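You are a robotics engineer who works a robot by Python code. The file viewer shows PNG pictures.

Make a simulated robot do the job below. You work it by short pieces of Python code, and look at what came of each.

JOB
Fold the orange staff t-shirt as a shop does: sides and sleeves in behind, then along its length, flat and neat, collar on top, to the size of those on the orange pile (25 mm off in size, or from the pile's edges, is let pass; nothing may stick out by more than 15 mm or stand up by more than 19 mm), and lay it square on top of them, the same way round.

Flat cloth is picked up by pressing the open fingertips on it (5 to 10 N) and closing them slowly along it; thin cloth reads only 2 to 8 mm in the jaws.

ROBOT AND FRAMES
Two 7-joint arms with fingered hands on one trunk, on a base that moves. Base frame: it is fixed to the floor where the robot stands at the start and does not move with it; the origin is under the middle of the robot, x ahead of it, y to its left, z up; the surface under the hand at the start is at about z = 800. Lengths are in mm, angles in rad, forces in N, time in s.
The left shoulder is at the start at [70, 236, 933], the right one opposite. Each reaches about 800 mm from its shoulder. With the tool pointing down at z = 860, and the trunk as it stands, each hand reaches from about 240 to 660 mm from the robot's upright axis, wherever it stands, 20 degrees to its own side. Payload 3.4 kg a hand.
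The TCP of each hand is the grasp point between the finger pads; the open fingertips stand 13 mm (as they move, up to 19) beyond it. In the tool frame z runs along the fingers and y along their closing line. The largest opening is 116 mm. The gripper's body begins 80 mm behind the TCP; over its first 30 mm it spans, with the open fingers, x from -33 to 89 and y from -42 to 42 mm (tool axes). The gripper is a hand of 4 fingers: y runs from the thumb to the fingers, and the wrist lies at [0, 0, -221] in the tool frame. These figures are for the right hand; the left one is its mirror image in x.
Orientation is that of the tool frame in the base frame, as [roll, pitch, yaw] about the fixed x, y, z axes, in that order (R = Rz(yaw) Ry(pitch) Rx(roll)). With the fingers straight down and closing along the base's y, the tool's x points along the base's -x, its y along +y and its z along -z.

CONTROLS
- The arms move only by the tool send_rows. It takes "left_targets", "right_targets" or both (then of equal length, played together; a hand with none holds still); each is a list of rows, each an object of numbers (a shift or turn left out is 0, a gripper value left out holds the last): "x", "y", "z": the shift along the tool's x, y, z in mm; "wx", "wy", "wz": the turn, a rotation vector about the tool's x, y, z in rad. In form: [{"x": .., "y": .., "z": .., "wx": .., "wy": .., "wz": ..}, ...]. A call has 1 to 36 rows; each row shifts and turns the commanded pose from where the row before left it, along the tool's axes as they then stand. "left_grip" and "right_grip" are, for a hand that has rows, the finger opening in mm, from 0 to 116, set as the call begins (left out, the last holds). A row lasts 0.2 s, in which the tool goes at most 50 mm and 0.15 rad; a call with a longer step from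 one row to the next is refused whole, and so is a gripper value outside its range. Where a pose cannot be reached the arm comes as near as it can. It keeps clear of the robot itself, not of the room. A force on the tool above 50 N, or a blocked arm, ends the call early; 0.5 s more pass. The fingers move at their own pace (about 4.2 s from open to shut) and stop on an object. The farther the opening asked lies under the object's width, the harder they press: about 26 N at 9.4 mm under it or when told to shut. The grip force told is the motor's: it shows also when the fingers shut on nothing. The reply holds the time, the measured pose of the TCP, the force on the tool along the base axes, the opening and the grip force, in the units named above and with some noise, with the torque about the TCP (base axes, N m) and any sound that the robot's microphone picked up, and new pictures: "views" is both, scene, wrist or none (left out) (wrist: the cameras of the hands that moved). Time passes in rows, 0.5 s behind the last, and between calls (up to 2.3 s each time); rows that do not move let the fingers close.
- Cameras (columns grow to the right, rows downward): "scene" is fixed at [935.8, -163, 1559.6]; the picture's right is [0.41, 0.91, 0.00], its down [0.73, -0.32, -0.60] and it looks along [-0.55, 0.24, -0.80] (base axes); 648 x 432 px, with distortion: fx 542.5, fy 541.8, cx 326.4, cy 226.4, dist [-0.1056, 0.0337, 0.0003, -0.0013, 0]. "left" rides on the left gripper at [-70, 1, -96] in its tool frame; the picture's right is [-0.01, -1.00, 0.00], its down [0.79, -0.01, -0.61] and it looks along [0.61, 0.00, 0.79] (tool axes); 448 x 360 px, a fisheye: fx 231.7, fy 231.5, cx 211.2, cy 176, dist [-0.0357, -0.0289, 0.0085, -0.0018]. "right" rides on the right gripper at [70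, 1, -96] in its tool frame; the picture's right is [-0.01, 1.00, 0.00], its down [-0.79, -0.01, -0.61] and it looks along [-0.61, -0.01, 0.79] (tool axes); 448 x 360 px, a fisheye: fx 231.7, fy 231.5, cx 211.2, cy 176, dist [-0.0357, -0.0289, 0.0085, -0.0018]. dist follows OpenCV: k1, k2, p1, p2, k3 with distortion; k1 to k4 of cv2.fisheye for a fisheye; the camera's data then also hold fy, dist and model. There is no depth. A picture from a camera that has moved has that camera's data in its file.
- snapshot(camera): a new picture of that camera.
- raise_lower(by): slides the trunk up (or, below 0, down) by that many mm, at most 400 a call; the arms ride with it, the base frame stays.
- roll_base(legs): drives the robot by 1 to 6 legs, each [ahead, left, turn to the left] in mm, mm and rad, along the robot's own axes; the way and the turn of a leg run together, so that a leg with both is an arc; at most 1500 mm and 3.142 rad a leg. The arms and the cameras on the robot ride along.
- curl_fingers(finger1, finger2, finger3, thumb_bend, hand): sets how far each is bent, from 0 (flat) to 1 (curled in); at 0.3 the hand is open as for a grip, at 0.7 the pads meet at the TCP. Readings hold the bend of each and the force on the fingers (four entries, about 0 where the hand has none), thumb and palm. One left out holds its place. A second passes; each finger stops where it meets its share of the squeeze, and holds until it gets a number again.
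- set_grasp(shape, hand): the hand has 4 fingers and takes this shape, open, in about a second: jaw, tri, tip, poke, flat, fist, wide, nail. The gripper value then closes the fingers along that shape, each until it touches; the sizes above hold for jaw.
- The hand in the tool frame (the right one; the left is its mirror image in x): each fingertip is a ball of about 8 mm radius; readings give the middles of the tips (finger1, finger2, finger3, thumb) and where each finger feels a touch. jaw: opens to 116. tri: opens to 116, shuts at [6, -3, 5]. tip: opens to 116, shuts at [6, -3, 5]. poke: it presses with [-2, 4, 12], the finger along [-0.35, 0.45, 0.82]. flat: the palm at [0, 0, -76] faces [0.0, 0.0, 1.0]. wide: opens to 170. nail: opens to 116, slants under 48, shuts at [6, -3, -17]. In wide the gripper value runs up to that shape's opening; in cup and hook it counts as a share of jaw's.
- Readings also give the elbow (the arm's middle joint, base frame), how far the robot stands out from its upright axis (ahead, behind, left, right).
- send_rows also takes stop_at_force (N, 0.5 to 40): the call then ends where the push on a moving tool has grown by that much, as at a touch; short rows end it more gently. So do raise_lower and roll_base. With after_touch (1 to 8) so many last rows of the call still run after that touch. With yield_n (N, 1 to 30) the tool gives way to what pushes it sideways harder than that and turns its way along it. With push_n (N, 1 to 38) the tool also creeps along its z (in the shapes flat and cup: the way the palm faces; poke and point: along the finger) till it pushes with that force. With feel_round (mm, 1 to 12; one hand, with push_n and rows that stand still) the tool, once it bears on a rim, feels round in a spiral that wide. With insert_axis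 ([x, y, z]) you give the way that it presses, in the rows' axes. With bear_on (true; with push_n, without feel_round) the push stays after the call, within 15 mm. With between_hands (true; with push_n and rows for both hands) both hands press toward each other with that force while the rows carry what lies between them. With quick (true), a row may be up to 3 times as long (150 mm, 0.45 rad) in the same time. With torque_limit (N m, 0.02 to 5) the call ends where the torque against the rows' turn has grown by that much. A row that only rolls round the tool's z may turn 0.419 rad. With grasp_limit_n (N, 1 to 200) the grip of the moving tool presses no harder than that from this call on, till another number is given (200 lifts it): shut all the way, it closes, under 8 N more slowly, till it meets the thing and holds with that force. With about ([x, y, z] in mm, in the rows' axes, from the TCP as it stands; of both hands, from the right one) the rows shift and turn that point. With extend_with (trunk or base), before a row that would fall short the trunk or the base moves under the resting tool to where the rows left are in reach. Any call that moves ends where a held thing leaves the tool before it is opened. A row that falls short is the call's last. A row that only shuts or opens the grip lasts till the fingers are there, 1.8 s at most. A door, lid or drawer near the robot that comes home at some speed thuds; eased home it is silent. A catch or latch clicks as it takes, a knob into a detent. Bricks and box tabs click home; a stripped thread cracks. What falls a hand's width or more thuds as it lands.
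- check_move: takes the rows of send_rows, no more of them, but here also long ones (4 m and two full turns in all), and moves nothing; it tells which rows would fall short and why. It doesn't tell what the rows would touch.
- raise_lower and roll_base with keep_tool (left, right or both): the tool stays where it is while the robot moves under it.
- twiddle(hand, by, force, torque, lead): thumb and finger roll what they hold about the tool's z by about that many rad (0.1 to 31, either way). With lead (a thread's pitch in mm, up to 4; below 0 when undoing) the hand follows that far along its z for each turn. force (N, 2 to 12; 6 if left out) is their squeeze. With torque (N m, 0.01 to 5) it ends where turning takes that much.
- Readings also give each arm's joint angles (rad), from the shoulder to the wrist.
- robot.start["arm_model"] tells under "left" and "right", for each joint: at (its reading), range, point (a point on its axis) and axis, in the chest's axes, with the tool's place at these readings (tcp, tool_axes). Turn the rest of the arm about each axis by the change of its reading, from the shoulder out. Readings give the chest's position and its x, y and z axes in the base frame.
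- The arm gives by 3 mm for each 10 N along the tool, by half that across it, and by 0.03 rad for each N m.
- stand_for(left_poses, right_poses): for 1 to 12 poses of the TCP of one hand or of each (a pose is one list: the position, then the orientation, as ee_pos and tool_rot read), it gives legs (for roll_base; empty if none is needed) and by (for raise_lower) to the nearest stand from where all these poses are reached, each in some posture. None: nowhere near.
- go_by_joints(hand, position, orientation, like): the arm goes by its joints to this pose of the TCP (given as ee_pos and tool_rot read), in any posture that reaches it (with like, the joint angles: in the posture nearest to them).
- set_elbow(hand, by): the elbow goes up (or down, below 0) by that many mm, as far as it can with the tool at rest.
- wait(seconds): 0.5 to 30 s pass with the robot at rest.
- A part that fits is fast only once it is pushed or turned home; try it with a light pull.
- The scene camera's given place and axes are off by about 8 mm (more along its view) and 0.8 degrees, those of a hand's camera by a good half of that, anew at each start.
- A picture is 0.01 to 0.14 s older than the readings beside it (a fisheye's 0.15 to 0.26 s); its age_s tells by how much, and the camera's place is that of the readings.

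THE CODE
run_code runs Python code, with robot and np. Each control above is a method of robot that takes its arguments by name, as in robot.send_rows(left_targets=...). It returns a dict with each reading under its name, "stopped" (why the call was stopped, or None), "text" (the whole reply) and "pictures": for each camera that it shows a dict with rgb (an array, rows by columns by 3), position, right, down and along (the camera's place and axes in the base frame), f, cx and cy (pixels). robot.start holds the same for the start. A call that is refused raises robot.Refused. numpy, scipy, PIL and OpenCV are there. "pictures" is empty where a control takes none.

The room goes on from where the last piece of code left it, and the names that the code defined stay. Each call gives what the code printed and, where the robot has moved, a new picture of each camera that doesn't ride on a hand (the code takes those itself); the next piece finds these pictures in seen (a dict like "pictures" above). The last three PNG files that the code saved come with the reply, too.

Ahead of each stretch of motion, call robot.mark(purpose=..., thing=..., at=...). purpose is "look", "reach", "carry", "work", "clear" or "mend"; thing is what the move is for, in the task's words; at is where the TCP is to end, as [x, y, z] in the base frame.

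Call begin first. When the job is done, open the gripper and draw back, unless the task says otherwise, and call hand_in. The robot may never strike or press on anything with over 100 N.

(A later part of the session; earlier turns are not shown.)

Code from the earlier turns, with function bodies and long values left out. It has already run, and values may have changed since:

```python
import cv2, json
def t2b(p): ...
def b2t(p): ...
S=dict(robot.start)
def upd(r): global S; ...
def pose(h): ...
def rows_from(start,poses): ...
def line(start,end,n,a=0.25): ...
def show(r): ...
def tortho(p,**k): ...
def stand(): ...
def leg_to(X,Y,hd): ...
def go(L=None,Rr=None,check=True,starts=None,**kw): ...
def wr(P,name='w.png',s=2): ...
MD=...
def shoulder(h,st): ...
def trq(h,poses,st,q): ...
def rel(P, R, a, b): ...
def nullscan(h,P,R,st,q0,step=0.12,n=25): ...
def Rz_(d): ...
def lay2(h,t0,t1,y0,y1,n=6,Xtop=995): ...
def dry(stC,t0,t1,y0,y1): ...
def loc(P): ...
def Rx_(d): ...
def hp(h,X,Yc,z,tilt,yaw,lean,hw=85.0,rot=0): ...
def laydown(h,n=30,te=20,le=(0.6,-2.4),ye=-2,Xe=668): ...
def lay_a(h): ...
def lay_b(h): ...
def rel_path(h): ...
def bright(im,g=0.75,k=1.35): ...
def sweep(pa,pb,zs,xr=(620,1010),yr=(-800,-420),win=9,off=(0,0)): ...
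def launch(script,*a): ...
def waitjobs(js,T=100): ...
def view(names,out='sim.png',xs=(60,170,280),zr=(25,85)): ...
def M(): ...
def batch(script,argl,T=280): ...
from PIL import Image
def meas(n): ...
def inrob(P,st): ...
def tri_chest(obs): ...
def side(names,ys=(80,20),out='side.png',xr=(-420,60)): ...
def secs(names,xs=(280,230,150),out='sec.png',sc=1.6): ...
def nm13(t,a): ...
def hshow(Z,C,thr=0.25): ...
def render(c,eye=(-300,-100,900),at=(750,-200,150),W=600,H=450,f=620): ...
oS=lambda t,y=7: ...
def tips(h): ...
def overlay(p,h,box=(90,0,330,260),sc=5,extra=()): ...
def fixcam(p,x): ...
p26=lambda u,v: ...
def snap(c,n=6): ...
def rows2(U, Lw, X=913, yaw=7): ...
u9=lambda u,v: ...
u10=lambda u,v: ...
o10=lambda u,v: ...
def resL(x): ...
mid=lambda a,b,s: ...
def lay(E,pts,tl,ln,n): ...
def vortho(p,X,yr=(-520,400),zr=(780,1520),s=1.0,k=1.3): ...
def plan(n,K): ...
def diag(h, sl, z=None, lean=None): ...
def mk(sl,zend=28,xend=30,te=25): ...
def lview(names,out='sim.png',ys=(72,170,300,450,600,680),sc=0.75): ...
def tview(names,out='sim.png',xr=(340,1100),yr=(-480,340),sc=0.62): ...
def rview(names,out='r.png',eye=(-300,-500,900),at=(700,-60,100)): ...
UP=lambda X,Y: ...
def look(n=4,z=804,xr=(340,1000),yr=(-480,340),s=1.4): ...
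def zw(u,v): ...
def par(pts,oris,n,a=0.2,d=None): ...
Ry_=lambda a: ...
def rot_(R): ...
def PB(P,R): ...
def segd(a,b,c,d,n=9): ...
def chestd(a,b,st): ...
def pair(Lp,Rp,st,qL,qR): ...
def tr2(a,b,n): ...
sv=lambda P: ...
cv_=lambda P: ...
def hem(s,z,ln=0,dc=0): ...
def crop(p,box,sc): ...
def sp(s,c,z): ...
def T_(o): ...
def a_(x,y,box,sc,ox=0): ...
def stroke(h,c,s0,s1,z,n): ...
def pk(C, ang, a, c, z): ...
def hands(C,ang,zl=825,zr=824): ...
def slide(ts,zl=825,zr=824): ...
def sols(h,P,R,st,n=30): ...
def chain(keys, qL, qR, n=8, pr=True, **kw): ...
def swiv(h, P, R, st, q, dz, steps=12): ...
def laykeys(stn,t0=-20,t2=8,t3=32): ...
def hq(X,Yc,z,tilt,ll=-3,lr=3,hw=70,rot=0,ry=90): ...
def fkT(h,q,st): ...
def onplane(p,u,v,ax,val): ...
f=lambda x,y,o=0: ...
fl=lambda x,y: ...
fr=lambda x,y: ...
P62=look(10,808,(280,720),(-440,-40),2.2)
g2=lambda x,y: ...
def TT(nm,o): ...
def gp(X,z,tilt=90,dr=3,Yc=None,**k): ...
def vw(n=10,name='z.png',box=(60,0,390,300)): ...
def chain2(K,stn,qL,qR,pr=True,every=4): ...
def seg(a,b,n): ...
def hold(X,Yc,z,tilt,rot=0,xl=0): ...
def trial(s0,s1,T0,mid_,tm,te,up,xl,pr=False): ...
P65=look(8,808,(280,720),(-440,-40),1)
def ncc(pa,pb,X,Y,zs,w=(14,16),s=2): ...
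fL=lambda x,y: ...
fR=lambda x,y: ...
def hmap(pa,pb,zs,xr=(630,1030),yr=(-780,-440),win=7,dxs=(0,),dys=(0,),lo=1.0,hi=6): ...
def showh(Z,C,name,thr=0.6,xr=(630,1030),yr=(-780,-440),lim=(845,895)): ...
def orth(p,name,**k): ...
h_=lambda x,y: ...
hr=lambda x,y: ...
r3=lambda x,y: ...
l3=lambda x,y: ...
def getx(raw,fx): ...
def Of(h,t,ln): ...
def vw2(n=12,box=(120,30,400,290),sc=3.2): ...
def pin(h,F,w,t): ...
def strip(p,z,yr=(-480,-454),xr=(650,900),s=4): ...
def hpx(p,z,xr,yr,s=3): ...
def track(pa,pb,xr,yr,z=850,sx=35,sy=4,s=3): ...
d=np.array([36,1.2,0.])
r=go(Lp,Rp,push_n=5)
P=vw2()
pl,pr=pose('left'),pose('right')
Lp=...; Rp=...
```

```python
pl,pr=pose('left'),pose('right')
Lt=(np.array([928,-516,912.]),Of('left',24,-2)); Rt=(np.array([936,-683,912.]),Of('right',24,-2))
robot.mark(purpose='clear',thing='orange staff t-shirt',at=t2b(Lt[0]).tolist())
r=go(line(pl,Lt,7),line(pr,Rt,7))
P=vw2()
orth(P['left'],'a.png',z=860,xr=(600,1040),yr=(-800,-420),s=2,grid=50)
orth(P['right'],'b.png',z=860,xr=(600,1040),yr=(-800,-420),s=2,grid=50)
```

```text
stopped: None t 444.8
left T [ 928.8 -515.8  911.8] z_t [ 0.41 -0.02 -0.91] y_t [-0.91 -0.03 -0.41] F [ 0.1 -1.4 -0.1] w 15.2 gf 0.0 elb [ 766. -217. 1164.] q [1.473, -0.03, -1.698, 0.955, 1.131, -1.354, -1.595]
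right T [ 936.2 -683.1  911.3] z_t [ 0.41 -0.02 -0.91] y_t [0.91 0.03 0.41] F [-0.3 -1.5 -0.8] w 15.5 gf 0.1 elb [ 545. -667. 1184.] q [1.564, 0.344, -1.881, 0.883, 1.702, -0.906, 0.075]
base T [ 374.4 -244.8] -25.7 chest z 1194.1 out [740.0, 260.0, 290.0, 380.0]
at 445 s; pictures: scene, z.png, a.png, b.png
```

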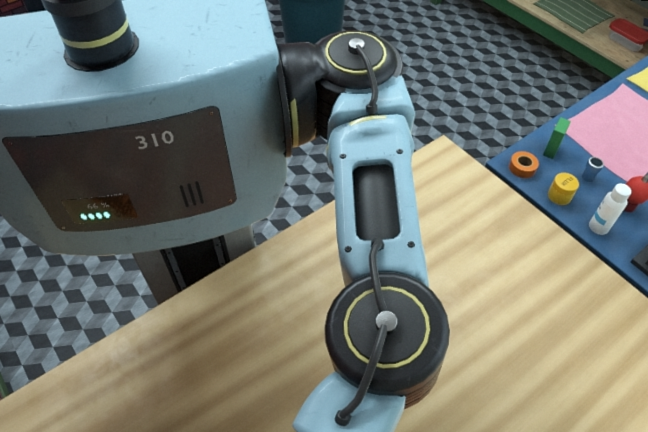

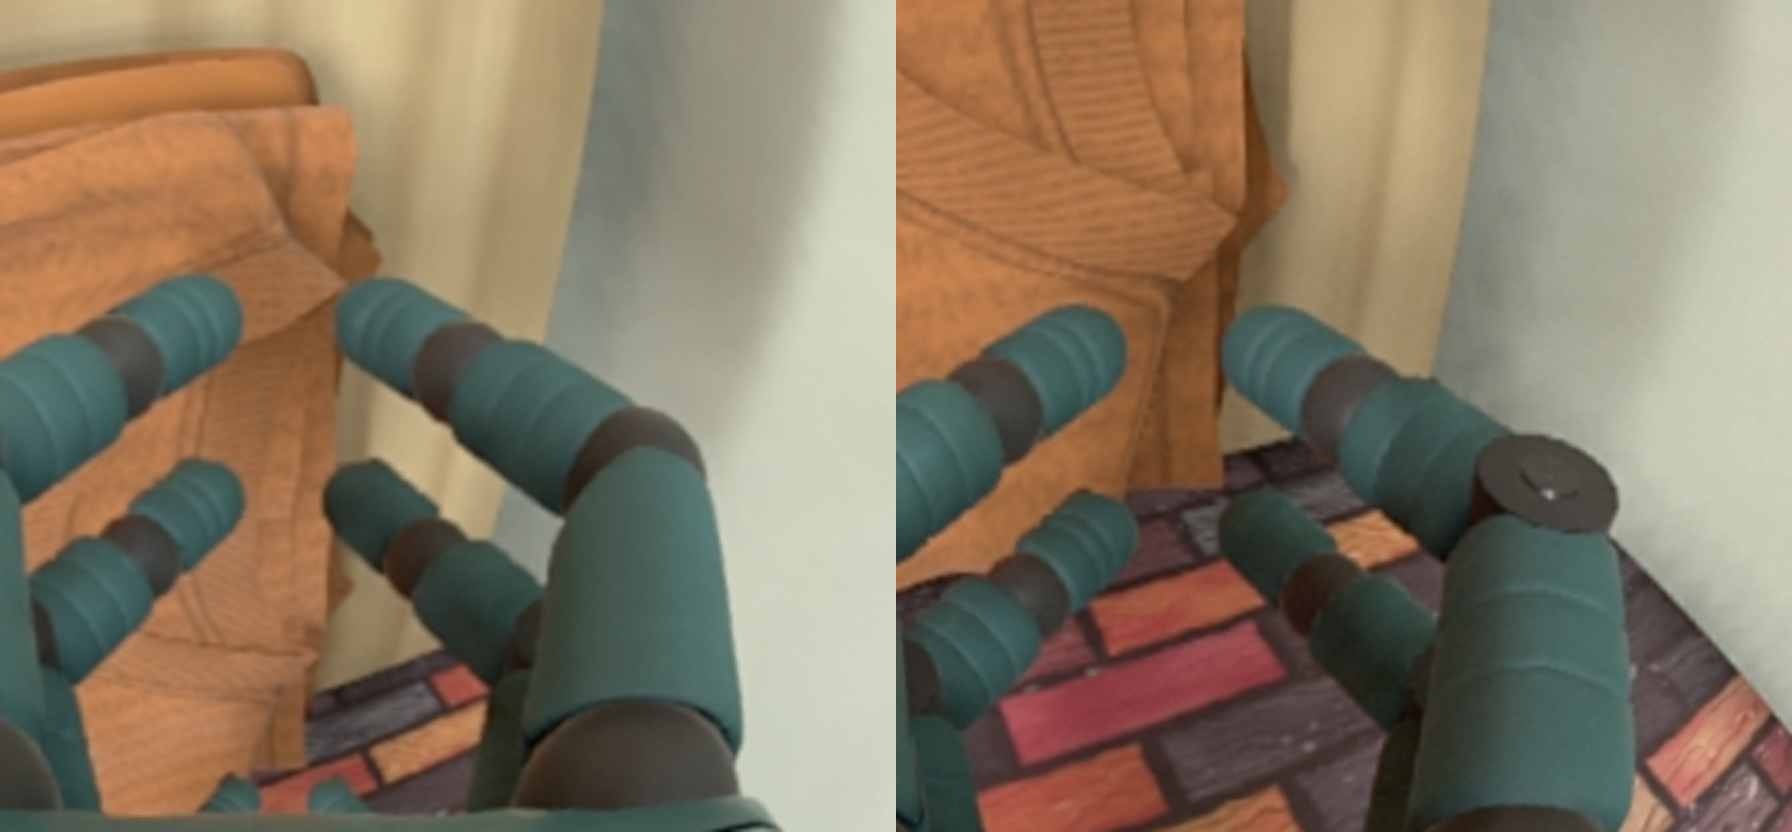

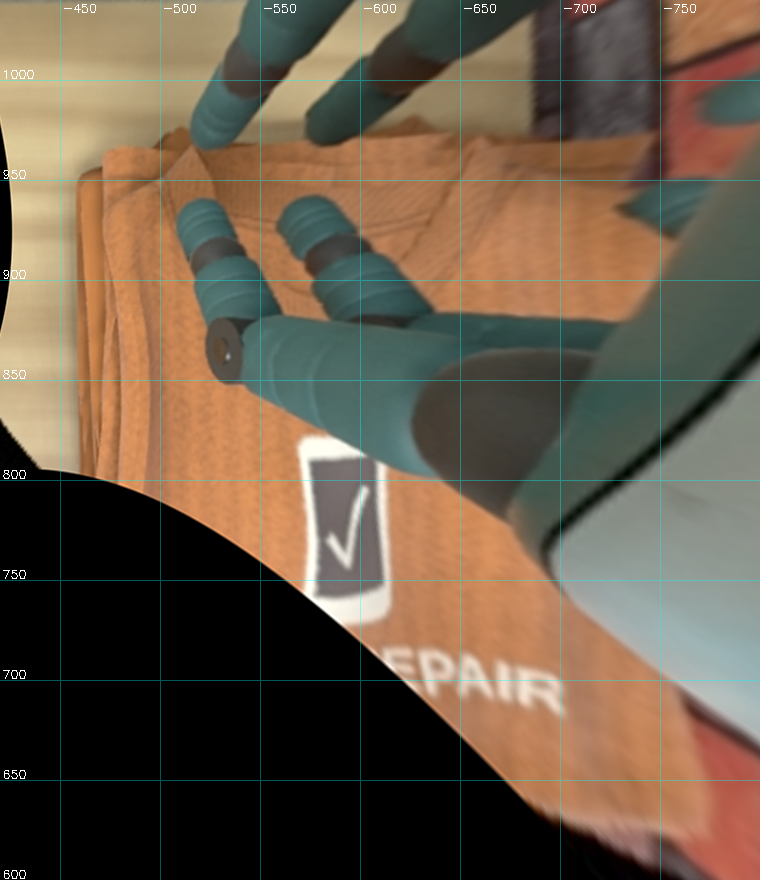

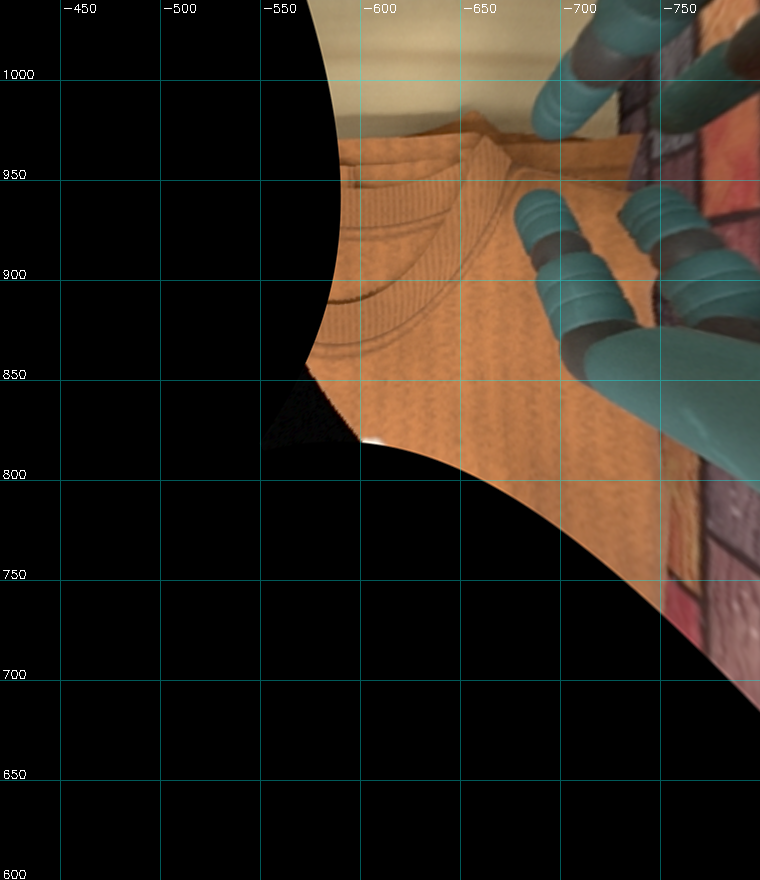

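```python
qL0,qR0=np.array(S['left_joint angles']),np.array(S['right_joint angles'])
def reachd(h,P,R,st): return np.linalg.norm(P-221*R[:,2]-shoulder(h,st))
st0=stand()
print([round(reachd(h,*pose(h),st0)) for h in('left','right')])
for t in(5,0,-5,-10):
  for Y in(-245,-300,-350,-400):
    for hd in(-25,-20,-15,-10,-5):
        st=(374,Y,hd,1110)
        a=reachd('left',np.array([945,-513,862.]),Of('left',t,-2),st); b=reachd('right',np.array([950,-703,862.]),Of('right',t,-2),st)
        if max(a,b)<585: print(t,Y,hd,round(a),round(b),shoulder('right',st).round())
```

```text
[542, 547]
5 -350 -20 535 577 [ 363. -597. 1110.]
5 -350 -15 556 556 [ 384. -597. 1110.]
5 -350 -10 577 535 [ 406. -595. 1110.]
5 -400 -20 503 570 [ 363. -647. 1110.]
5 -400 -15 525 549 [ 384. -647. 1110.]
5 -400 -10 546 528 [ 406. -645. 1110.]
5 -400 -5 567 507 [ 427. -642. 1110.]
0 -350 -15 570 574 [ 384. -597. 1110.]
0 -400 -15 540 568 [ 384. -647. 1110.]
0 -400 -10 561 547 [ 406. -645. 1110.]
0 -400 -5 582 526 [ 427. -642. 1110.]
-5 -400 -10 577 566 [ 406. -645. 1110.]
at 445 s; pictures: none, as the robot has not moved
```

```python
Image.fromarray(cv2.resize(robot.start['pictures']['scene']['rgb'],None,fx=2,fy=2,interpolation=cv2.INTER_CUBIC)).save('a.png')
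print({k:v for k,v in robot.start.items() if k in('stands out','chest position','robot x, y, heading')})
names=[k for k,v in globals().items() if isinstance(v,dict) and ('rgb' in v or any(isinstance(x,dict) and 'rgb' in x for x in v.values()))]
for k in names:
    v=globals()[k]; L_=[('',v)] if 'rgb' in v else [(c,x) for c,x in v.items() if isinstance(x,dict) and 'rgb' in x]
    print(k,[(c,b2t(np.array(x['position'])).round().tolist(),b2t(np.array(x['along'])).round(1).tolist()) for c,x in L_ if c!='scene'])
```

```text
)]
Q0 [('right', [936.0, -335.0, 1199.0], [-0.4, -0.6, -0.6])]
Q1 [('left', [883.0, -16.0, 1117.0], [-0.3, -0.4, -0.9]), ('right', [935.0, -336.0, 1005.0], [-0.4, -0.6, -0.6])]
a1 [('', [939.0, -334.0, 1010.0], [-0.4, -0.6, -0.6])]
a0 [('', [940.0, -333.0, 1204.0], [-0.4, -0.6, -0.6])]
a26 [('', [749.0, -460.0, 1173.0], [-0.0, -0.6, -0.8])]
Q2 [('', [986.0, -419.0, 944.0], [-0.6, -0.4, -0.7])]
Q3 [('', [985.0, -406.0, 939.0], [-0.6, -0.4, -0.7])]
Q4 [('', [984.0, -397.0, 935.0], [-0.6, -0.4, -0.7])]
Q5 [('', [981.0, -383.0, 950.0], [-0.5, -0.7, -0.5])]
Q6 [('', [990.0, -455.0, 972.0], [-0.6, -0.2, -0.8])]
Q7 [('', [990.0, -453.0, 973.0], [-0.6, -0.2, -0.8])]
Q8 [('left', [919.0, -95.0, 1103.0], [-0.3, -0.4, -0.9]), ('right', [917.0, -394.0, 1123.0], [-0.7, -0.2, -0.7])]
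Q9 [('left', [928.0, -252.0, 1103.0], [-0.4, -0.3, -0.9]), ('right', [864.0, -546.0, 1124.0], [-0.7, -0.1, -0.7])]
Q10 [('', [993.0, -464.0, 1015.0], [-0.6, -0.1, -0.8])]
b9 [('', [926.0, -250.0, 1110.0], [-0.4, -0.3, -0.9])]
b10 [('', [992.0, -463.0, 1022.0], [-0.5, -0.1, -0.8])]
Q11 [('', [1005.0, -487.0, 968.0], [-0.6, -0.1, -0.8])]
Q12 [('', [1004.0, -487.0, 968.0], [-0.6, -0.1, -0.8])]
Q13 [('left', [977.0, -119.0, 1231.0], [-0.1, -0.6, -0.8]), ('right', [806.0, -649.0, 1245.0], [0.1, 0.4, -0.9])]
Q14 [('left', [695.0, 304.0, 1231.0], [0.1, -0.6, -0.8]), ('right', [722.0, -252.0, 1244.0], [-0.0, 0.4, -0.9])]
HL [('', [849.0, 300.0, 1515.0], [0.7, -0.6, -0.5])]
HR [('', [846.0, -410.0, 1412.0], [0.7, 0.6, -0.3])]
P30 [('left', [653.0, 301.0, 1278.0], [0.2, -0.5, -0.8]), ('right', [648.0, -423.0, 1172.0], [0.3, 0.7, -0.7])]
P31 [('left', [384.0, 298.0, 1026.0], [0.0, -0.5, -0.9]), ('right', [390.0, -421.0, 923.0], [0.1, 0.6, -0.8])]
PS31 [('', [874.0, -372.0, 1560.0], [-0.5, 0.4, -0.8])]
PR31 [('', [390.0, -421.0, 923.0], [0.1, 0.6, -0.8])]
ql [('', [384.0, 298.0, 1026.0], [0.0, -0.5, -0.9])]
PL31 [('', [384.0, 298.0, 1026.0], [0.0, -0.5, -0.9])]
P32 [('left', [384.0, 299.0, 1025.0], [0.0, -0.5, -0.9]), ('right', [537.0, -286.0, 955.0], [0.0, 0.6, -0.8])]
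P33 [('left', [384.0, 299.0, 1025.0], [0.0, -0.5, -0.9]), ('right', [511.0, -287.0, 918.0], [-0.0, 0.6, -0.8])]
P34 [('left', [552.0, 311.0, 924.0], [-0.3, -0.6, -0.7]), ('right', [582.0, -311.0, 928.0], [-0.1, 0.6, -0.8])]
P35 [('left', [634.0, 308.0, 994.0], [0.0, -0.6, -0.8]), ('right', [718.0, -320.0, 989.0], [0.0, 0.6, -0.8])]
P36 [('left', [634.0, 308.0, 994.0], [0.0, -0.6, -0.8]), ('right', [555.0, -242.0, 919.0], [-0.6, -0.0, -0.8])]
P37 [('left', [634.0, 308.0, 994.0], [0.0, -0.6, -0.8]), ('right', [539.0, -244.0, 916.0], [-0.6, 0.0, -0.8])]
P38 [('left', [634.0, 308.0, 994.0], [0.0, -0.6, -0.8]), ('right', [525.0, -245.0, 917.0], [-0.6, 0.0, -0.8])]
P39 [('left', [757.0, 309.0, 966.0], [0.0, -0.6, -0.8]), ('right', [849.0, -324.0, 961.0], [0.0, 0.6, -0.8])]
P40 [('left', [739.0, 305.0, 920.0], [0.0, -0.6, -0.8]), ('right', [832.0, -326.0, 915.0], [0.0, 0.6, -0.8])]
P41 [('left', [655.0, 307.0, 928.0], [-0.0, -0.6, -0.8]), ('right', [517.0, -314.0, 927.0], [0.0, 0.6, -0.8])]
P42 [('left', [633.0, 307.0, 987.0], [-0.0, -0.6, -0.8]), ('right', [499.0, -313.0, 984.0], [0.0, 0.6, -0.8])]
P43 [('left', [688.0, 286.0, 923.0], [-0.0, -0.6, -0.8]), ('right', [574.0, -287.0, 921.0], [0.1, 0.6, -0.8])]
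P44 [('left', [644.0, 287.0, 919.0], [-0.0, -0.6, -0.8]), ('right', [513.0, -276.0, 919.0], [0.1, 0.6, -0.8])]
PS44 [('', [874.0, -372.0, 1560.0], [-0.5, 0.4, -0.8])]
P45 [('left', [726.0, 293.0, 925.0], [-0.0, -0.6, -0.8]), ('right', [573.0, -279.0, 923.0], [0.0, 0.6, -0.8])]
P46 [('left', [630.0, 283.0, 1008.0], [0.0, -0.6, -0.8]), ('right', [595.0, -305.0, 1016.0], [0.0, 0.6, -0.8])]
P47 [('left', [726.0, 243.0, 972.0], [-0.6, -0.1, -0.8]), ('right', [422.0, 223.0, 969.0], [0.6, 0.0, -0.8])]
P48 [('left', [725.0, 222.0, 923.0], [-0.6, -0.0, -0.8]), ('right', [421.0, 203.0, 918.0], [0.6, 0.0, -0.8])]
P49 [('left', [755.0, -207.0, 1049.0], [-0.6, -0.1, -0.8]), ('right', [451.0, -225.0, 1045.0], [0.6, 0.0, -0.8])]
P50 [('left', [761.0, -310.0, 941.0], [-0.6, -0.1, -0.8]), ('right', [457.0, -328.0, 937.0], [0.6, 0.0, -0.8])]
P51 [('left', [761.0, -309.0, 946.0], [-0.6, -0.1, -0.8]), ('right', [456.0, -328.0, 941.0], [0.6, 0.0, -0.8])]
P52 [('left', [765.0, -372.0, 937.0], [-0.6, -0.1, -0.8]), ('right', [460.0, -392.0, 932.0], [0.6, 0.0, -0.8])]
P53 [('left', [764.0, -375.0, 1009.0], [-0.6, -0.1, -0.8]), ('right', [460.0, -396.0, 1004.0], [0.6, 0.0, -0.8])]
P54 [('left', [766.0, -284.0, 929.0], [-0.6, -0.1, -0.8]), ('right', [467.0, -303.0, 924.0], [0.6, 0.0, -0.8])]
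P55 [('left', [769.0, -357.0, 934.0], [-0.6, -0.0, -0.8]), ('right', [471.0, -375.0, 929.0], [0.6, 0.0, -0.8])]
P56 [('left', [769.0, -346.0, 930.0], [-0.6, -0.1, -0.8]), ('right', [470.0, -375.0, 929.0], [0.6, 0.0, -0.8])]
P57 [('left', [591.0, -76.0, 959.0], [0.0, -0.6, -0.8]), ('right', [607.0, -412.0, 954.0], [-0.0, 0.6, -0.8])]
P58 [('left', [793.0, -236.0, 925.0], [-0.6, -0.0, -0.8]), ('right', [455.0, -236.0, 920.0], [0.6, -0.0, -0.8])]
P59 [('left', [690.0, -236.0, 925.0], [-0.6, -0.0, -0.8]), ('right', [352.0, -235.0, 920.0], [0.6, -0.0, -0.8])]
P60 [('left', [540.0, -57.0, 1018.0], [-0.6, -0.1, -0.8]), ('right', [336.0, -431.0, 1013.0], [0.6, 0.1, -0.8])]
Q [('left', [150.0, 66.0, 849.0], [0.6, -0.8, 0.0]), ('right', [139.0, -351.0, 852.0], [0.8, -0.6, -0.0])]
P61 [('left', [150.0, 66.0, 849.0], [0.6, -0.8, 0.0]), ('right', [139.0, -351.0, 852.0], [0.8, -0.6, -0.0])]
P62 [('left', [228.0, -76.0, 783.0], [0.6, -0.8, 0.0]), ('right', [218.0, -228.0, 785.0], [0.8, -0.6, -0.0])]
P63 [('left', [291.0, -77.0, 810.0], [0.6, -0.8, 0.0]), ('right', [284.0, -229.0, 813.0], [0.8, -0.6, -0.0])]
P64 [('left', [291.0, -76.0, 811.0], [0.6, -0.8, 0.0]), ('right', [285.0, -228.0, 815.0], [0.8, -0.7, -0.0])]
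P65 [('left', [135.0, -356.0, 1202.0], [-0.0, -0.8, -0.6]), ('right', [172.0, -505.0, 1205.0], [-0.1, -0.7, -0.7])]
P66 [('left', [677.0, -446.0, 1262.0], [-0.2, -0.8, -0.6]), ('right', [685.0, -600.0, 1265.0], [-0.2, -0.7, -0.7])]
P67 [('left', [811.0, -444.0, 1095.0], [-0.1, -0.8, -0.6]), ('right', [818.0, -596.0, 1098.0], [-0.1, -0.7, -0.7])]
P68 [('left', [902.0, -441.0, 963.0], [0.1, -0.8, -0.6]), ('right', [907.0, -592.0, 969.0], [0.1, -0.6, -0.7])]
P69 [('left', [871.0, -442.0, 1034.0], [-0.1, -0.8, -0.6]), ('right', [879.0, -594.0, 1038.0], [-0.1, -0.7, -0.7])]
P70 [('left', [899.0, -440.0, 965.0], [0.1, -0.8, -0.6]), ('right', [904.0, -592.0, 970.0], [0.1, -0.6, -0.8])]
P71 [('left', [918.0, -440.0, 957.0], [0.2, -0.8, -0.6]), ('right', [925.0, -592.0, 961.0], [0.2, -0.6, -0.7])]
P72 [('left', [906.0, -434.0, 1019.0], [0.2, -0.8, -0.6]), ('right', [914.0, -586.0, 1025.0], [0.2, -0.6, -0.7])]
P73 [('left', [827.0, -343.0, 1119.0], [0.0, -0.8, -0.6]), ('right', [833.0, -521.0, 1123.0], [0.0, -0.7, -0.8])]
P74 [('left', [669.0, -363.0, 1074.0], [0.0, -0.7, -0.8])]
P75 [('left', [778.0, -452.0, 985.0], [0.0, -0.6, -0.8]), ('right', [788.0, -604.0, 986.0], [0.0, -0.6, -0.8])]
P76 [('left', [766.0, -450.0, 963.0], [0.0, -0.6, -0.8]), ('right', [773.0, -604.0, 957.0], [0.0, -0.6, -0.8])]
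P77 [('left', [764.0, -453.0, 985.0], [0.0, -0.6, -0.8]), ('right', [772.0, -605.0, 983.0], [0.0, -0.6, -0.8])]
P78 [('left', [634.0, -452.0, 1014.0], [0.2, -0.6, -0.8]), ('right', [644.0, -607.0, 1010.0], [0.2, -0.6, -0.8])]
P79 [('left', [642.0, -452.0, 960.0], [0.2, -0.6, -0.8]), ('right', [654.0, -607.0, 956.0], [0.2, -0.6, -0.8])]
P80 [('left', [636.0, -453.0, 952.0], [0.4, -0.6, -0.7]), ('right', [646.0, -606.0, 952.0], [0.4, -0.6, -0.7])]
P81 [('left', [615.0, -454.0, 961.0], [0.4, -0.6, -0.7]), ('right', [624.0, -608.0, 957.0], [0.4, -0.6, -0.7])]
P82 [('left', [601.0, -455.0, 961.0], [0.4, -0.6, -0.7]), ('right', [611.0, -608.0, 957.0], [0.4, -0.6, -0.7])]
P83 [('left', [681.0, -460.0, 1017.0], [0.3, -0.6, -0.7]), ('right', [678.0, -622.0, 1015.0], [0.3, -0.6, -0.7])]
P84 [('left', [852.0, -446.0, 1016.0], [0.4, -0.6, -0.7]), ('right', [864.0, -607.0, 1014.0], [0.3, -0.6, -0.7])]
at 445 s; pictures: a.png
```

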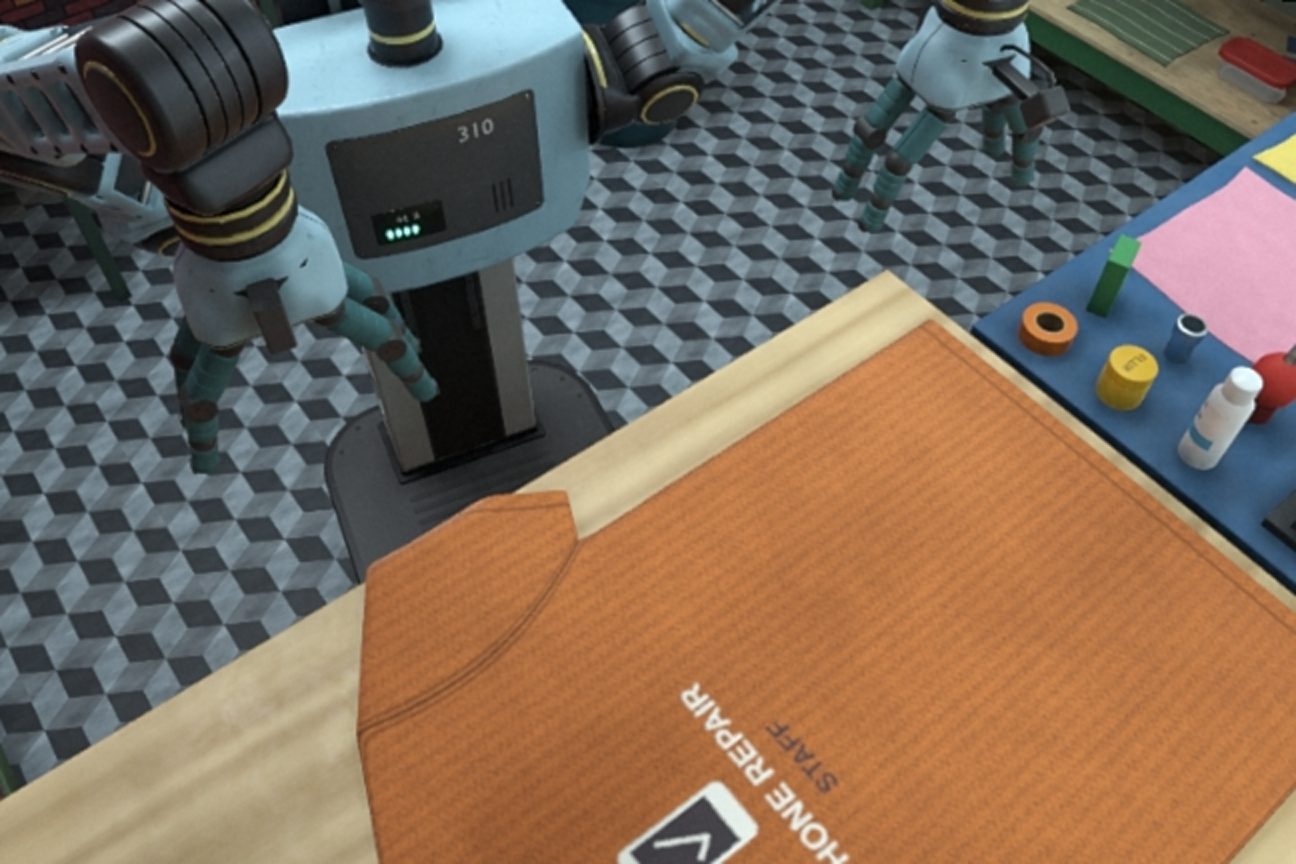

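```python
def two(Pp,name,sc=2):
    Image.fromarray(np.hstack([cv2.resize(bright(Pp[c]['rgb'].astype(float)).astype(np.uint8),None,fx=sc,fy=sc,interpolation=cv2.INTER_CUBIC) for c in('left','right')])).save(name)
two(P62,'a.png'); two(P65,'b.png')
tortho(seen['scene'] if 'scene' in seen else snap('scene'),z=801,xr=(200,900),yr=(-600,500),s=1,grid=100,name='c.png');
```

```text
at 445 s; pictures: a.png, b.png, c.png
```

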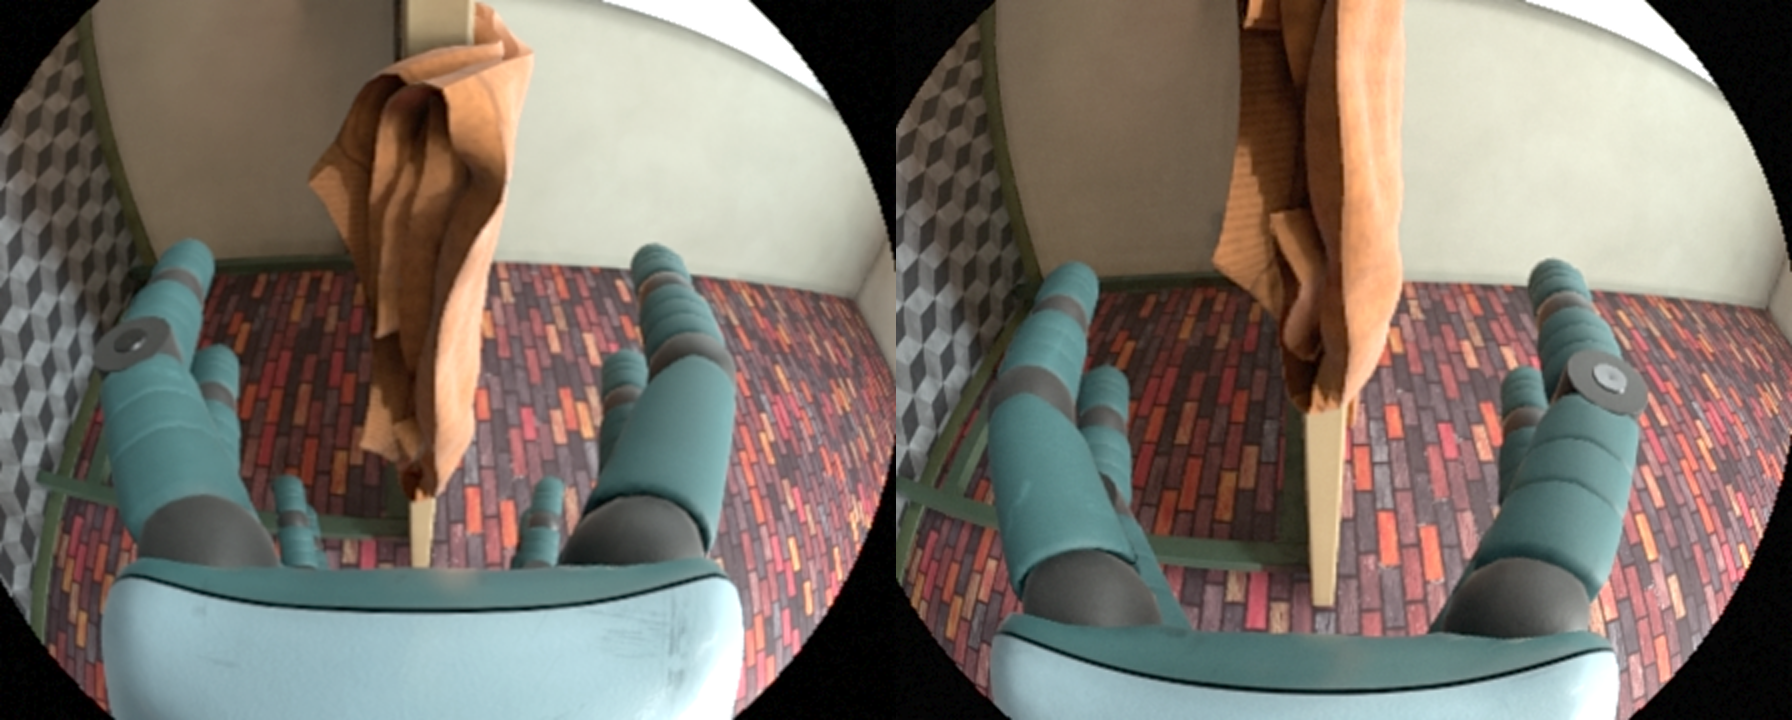

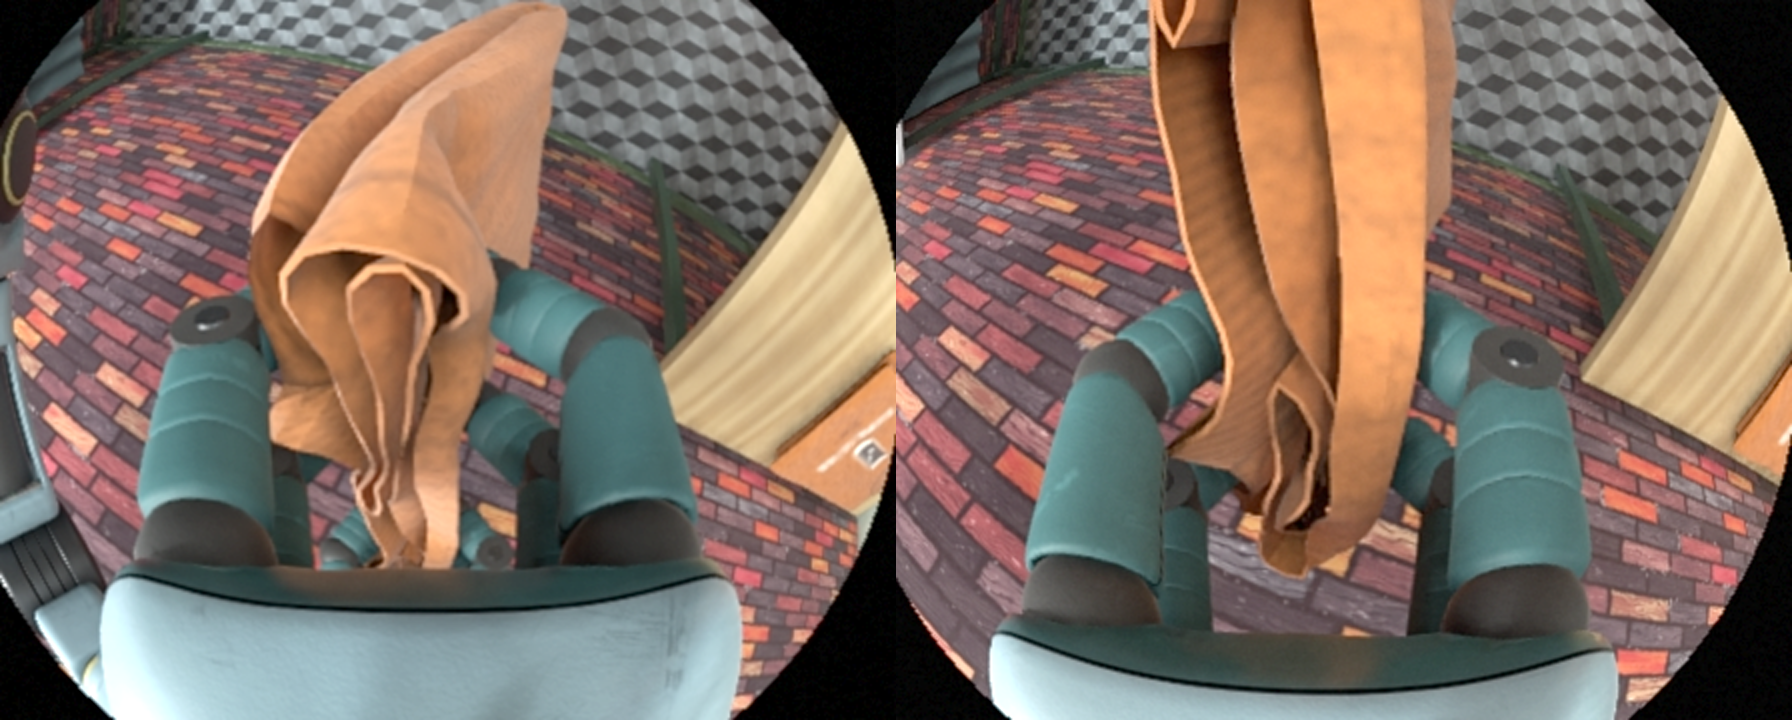

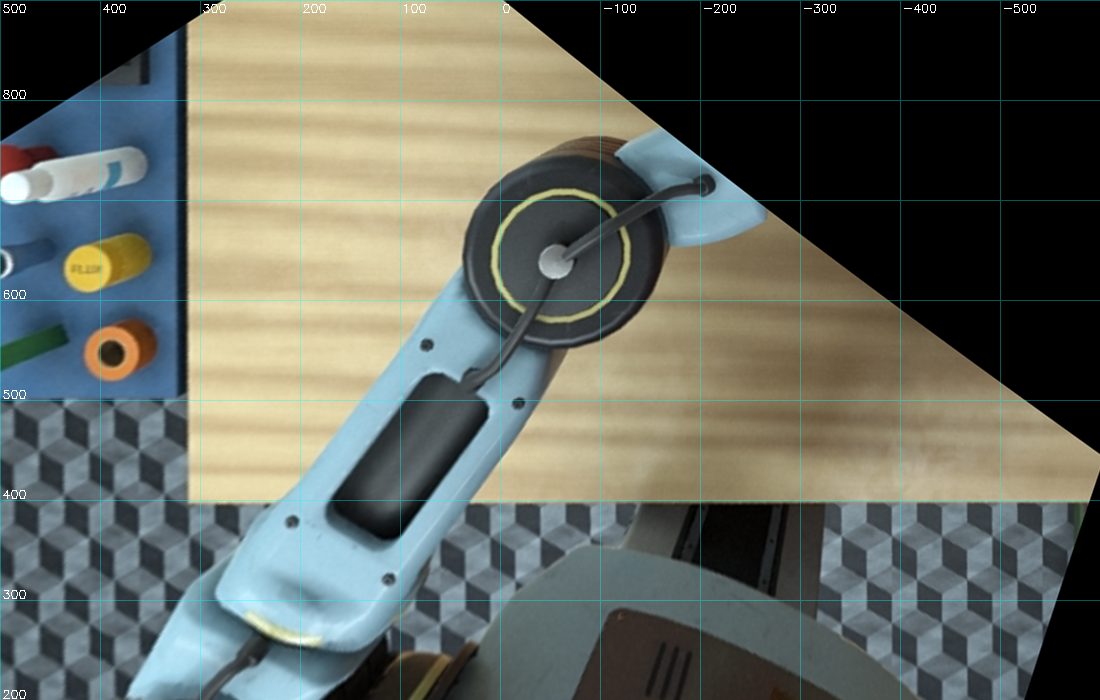

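```python
TT('leg foot',[(P65['left'],328,81),(P65['right'],333.5,84),(P62['left'],20,240)])
tortho(P65['left'],z=0,xr=(0,800),yr=(-1000,-300),s=1,grid=100,name='a.png');
tortho(P62['left'],z=0,xr=(0,800),yr=(-1000,-300),s=1,grid=100,name='b.png');
st1=(374,-335,-15.5,1120)
for t in(3,0):
  GL=(np.array([945,-513,862.]),Of('left',t,-5)); GR=(np.array([951,-703,862.]),Of('right',t,-2))
  print(t,round(reachd('left',*GL,st1)),round(reachd('right',*GR,st1)))
```

```text
leg foot [ 437.7 -719.7   50.3] [6.4, 7.1, 8.5]
3 562 570
0 571 581
at 445 s; pictures: a.png, b.png
```

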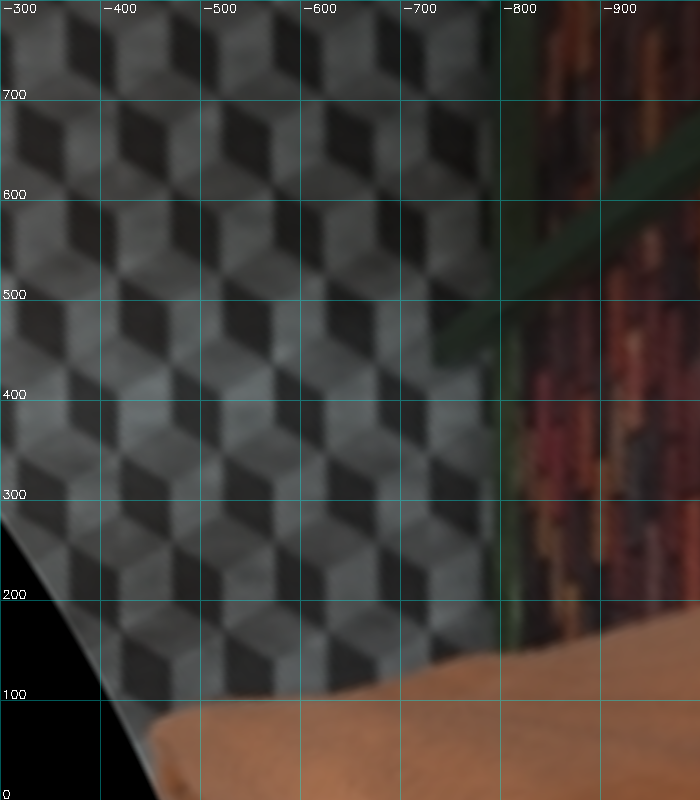

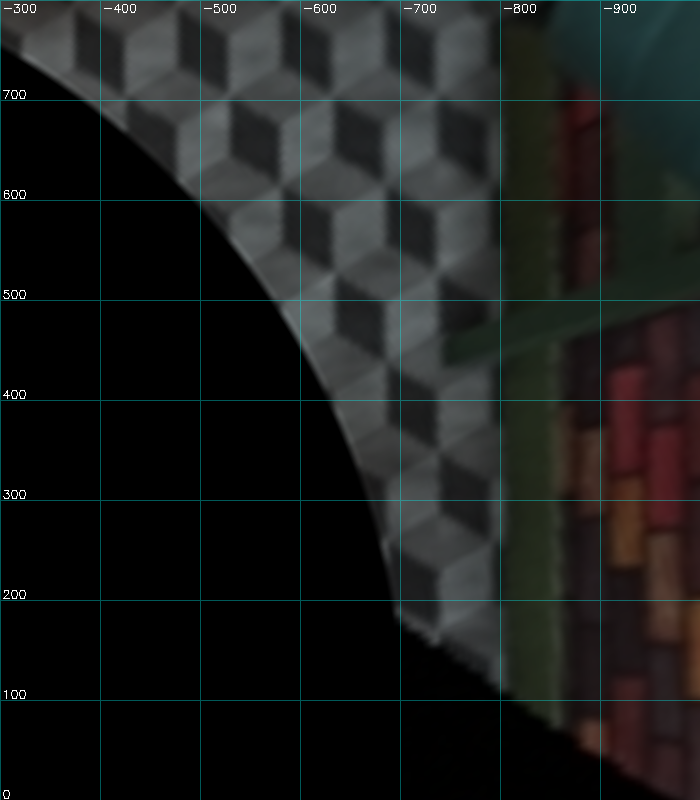

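```python
st0=stand(); st1=(374,-358,-13.5,st0[3])
HvL=(np.array([944,-513,918.]),Of('left',2,-5)); HvR=(np.array([950,-701,918.]),Of('right',2,-2))
print('d hover',round(reachd('left',*HvL,st1)),round(reachd('right',*HvR,st1)))
GL=(np.array([944,-513,862.]),Of('left',3,-5)); GR=(np.array([950,-701,862.]),Of('right',3,-2))
print('d grasp',round(reachd('left',*GL,st1)),round(reachd('right',*GR,st1)))
PreL=rel(*HvL,st1,st0); PreR=rel(*HvR,st1,st0)
print(PreL[0].round(),PreR[0].round())
Lp=line(pose('left'),PreL,10); Rp=line(pose('right'),PreR,10)
res=pair(Lp,Rp,st0,np.array(S['left_joint angles']),np.array(S['right_joint angles'])); print(res)
for f in np.linspace(0,1,5):
    s=tuple(np.array(st0)*(1-f)+np.array(st1)*f)
    print(f,rel(*PreR,st0,s)[0].round(),rel(res[-1],np.eye(3),st0,s)[0].round())
res2=pair(line(HvL,GL,6),line(HvR,GR,6),st1,res[0],res[1]); print(res2)
EL=(GL[0]+[30,0,16],Of('left',12,-5)); ER=(GR[0]+[30,0,16],Of('right',12,-2))
res3=pair(line(GL,EL,6),line(GR,ER,6),st1,res2[0],res2[1]); print(res3)
print(MD['left']['rg'].T,MD['right']['rg'].T)
```

```text
d hover 560 561
d grasp 565 566
[ 899. -517.  918.] [ 865. -702.  918.]
(array([ 1.43136355, -0.05620015, -1.50587959,  0.72528724,  1.4394766 ,
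       -1.42292457, -2.09324843]), array([ 1.59366063,  0.27275773, -1.9192309 ,  0.70289222,  1.81069743,
       -1.34200119,  0.13611093]), 0, 0, 167, 105, array([ 767., -221., 1159.]), array([ 561., -650., 1191.]))
0.0 [ 865. -702.  918.] [ 561. -650. 1191.]
0.25 [ 888. -704.  918.] [ 582. -668. 1191.]
0.5 [ 910. -704.  918.] [ 603. -684. 1191.]
0.75 [ 931. -703.  918.] [ 623. -700. 1191.]
1.0 [ 950. -701.  918.] [ 642. -714. 1191.]
(array([ 1.33981657, -0.09465062, -1.54798964,  0.64622587,  1.39863019,
       -1.31427665, -2.12217923]), array([ 1.48663615,  0.2400701 , -1.93308862,  0.63573278,  1.79362645,
       -1.23466435,  0.11478592]), 0, 0, 188, 99, array([ 743., -260., 1134.]), array([ 644., -706., 1162.]))
(array([ 1.37878632, -0.06737964, -1.59576971,  0.7134802 ,  1.3088754 ,
       -1.24362592, -2.05374953]), array([ 1.51953866,  0.28832073, -1.92845118,  0.72495106,  1.75175741,
       -1.09054962,  0.16905319]), 0, 0, 188, 100, array([ 748., -254., 1143.]), array([ 640., -719., 1171.]))
[[-1.15192 -0.40143 -2.56563  0.03491 -2.86234 -2.00713 -3.00197]
 [ 2.96706  2.56563  2.56563  2.51327  2.86234  2.00713  3.00197]] [[-1.15192 -0.40143 -2.56563  0.03491 -2.86234 -2.00713 -3.00197]
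 [ 2.96706  2.56563  2.56563  2.51327  2.86234  2.00713  3.00197]]
at 445 s; pictures: none, as the robot has not moved
```

```python
st1=(374,-348,-14,st0[3])
HvL=(np.array([944,-513,920.]),Of('left',2,-5)); HvR=(np.array([950,-701,920.]),Of('right',2.5,-2))
print('d hover',round(reachd('left',*HvL,st1)),round(reachd('right',*HvR,st1)))
PreL=rel(*HvL,st1,st0); PreR=rel(*HvR,st1,st0)
robot.mark(purpose='reach',thing='orange staff t-shirt',at=t2b(HvL[0]).tolist())
r=go(line(pose('left'),PreL,9),line(pose('right'),PreR,9),left_grip=30,right_grip=30)
print('elbow after drive',rel(b2t(S['right_elbow']),np.eye(3),stand(),st1)[0].round(), leg_to(*st1[:3]))
```

```text
d hover 564 563
stopped: None t 447.2
left T [ 898.9 -523.8  919.8] z_t [ 0.02 -0.09 -1.  ] y_t [-0.99  0.17 -0.03] F [ 0.7 -0.2  0.1] w 31.0 gf 0.1 elb [ 758. -227. 1160.] q [1.436, -0.079, -1.485, 0.686, 1.426, -1.433, -2.103]
right T [ 866.6 -708.2  920.4] z_t [ 0.04 -0.04 -1.  ] y_t [ 0.98 -0.17  0.05] F [-0.5 -0.6 -0.1] w 31.0 gf 0.1 elb [ 556. -654. 1192.] q [1.595, 0.281, -1.888, 0.707, 1.784, -1.344, 0.129]
base T [ 374.4 -244.8] -25.7 chest z 1194.1 out [710.0, 260.0, 290.0, 360.0]
elbow after drive [ 635. -712. 1192.] [34.780198580484665, -97.39657021764161, 0.20503736598404532]
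at 447 s; pictures: scene
```

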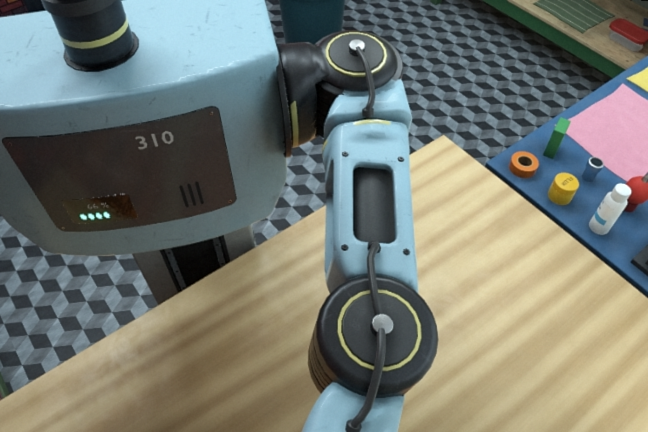

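```python
r=upd(robot.roll_base(legs=[leg_to(374,-343,-14)])); show(r)
P=vw2()
orth(P['left'],'a.png',z=857,xr=(780,1020),yr=(-780,-440),s=3,grid=25)
orth(P['right'],'b.png',z=857,xr=(780,1020),yr=(-780,-440),s=3,grid=25)
for h in('left','right'): print(h,tips(h).round(1))
```

```text
stopped: None t 449.2
left T [ 943.  -509.3  919.9] z_t [ 0.04 -0.08 -1.  ] y_t [-1.   -0.04 -0.03] F [0.1 0.1 0.1] w 31.0 gf 0.0 elb [ 745. -248. 1160.] q [1.436, -0.077, -1.487, 0.691, 1.424, -1.433, -2.101]
right T [ 949.2 -696.6  920.6] z_t [ 0.05 -0.04 -1.  ] y_t [1.   0.04 0.05] F [-0.3 -1.1  0.8] w 31.0 gf 0.0 elb [ 634. -705. 1192.] q [1.595, 0.278, -1.888, 0.702, 1.782, -1.346, 0.129]
base T [ 373.6 -347.7] -13.8 chest z 1194.1 out [710.0, 260.0, 290.0, 360.0]
left [[ 919.4 -491.6  913.5]
 [ 921.2 -529.1  916.5]
 [ 967.  -528.5  918.3]
 [ 964.8 -490.9  915.7]]
right [[ 971.6 -676.6  915.8]
 [ 973.6 -715.6  917.9]
 [ 927.  -717.   916.9]
 [ 925.  -678.6  915. ]]
at 449 s; pictures: scene, z.png, a.png, b.png
```

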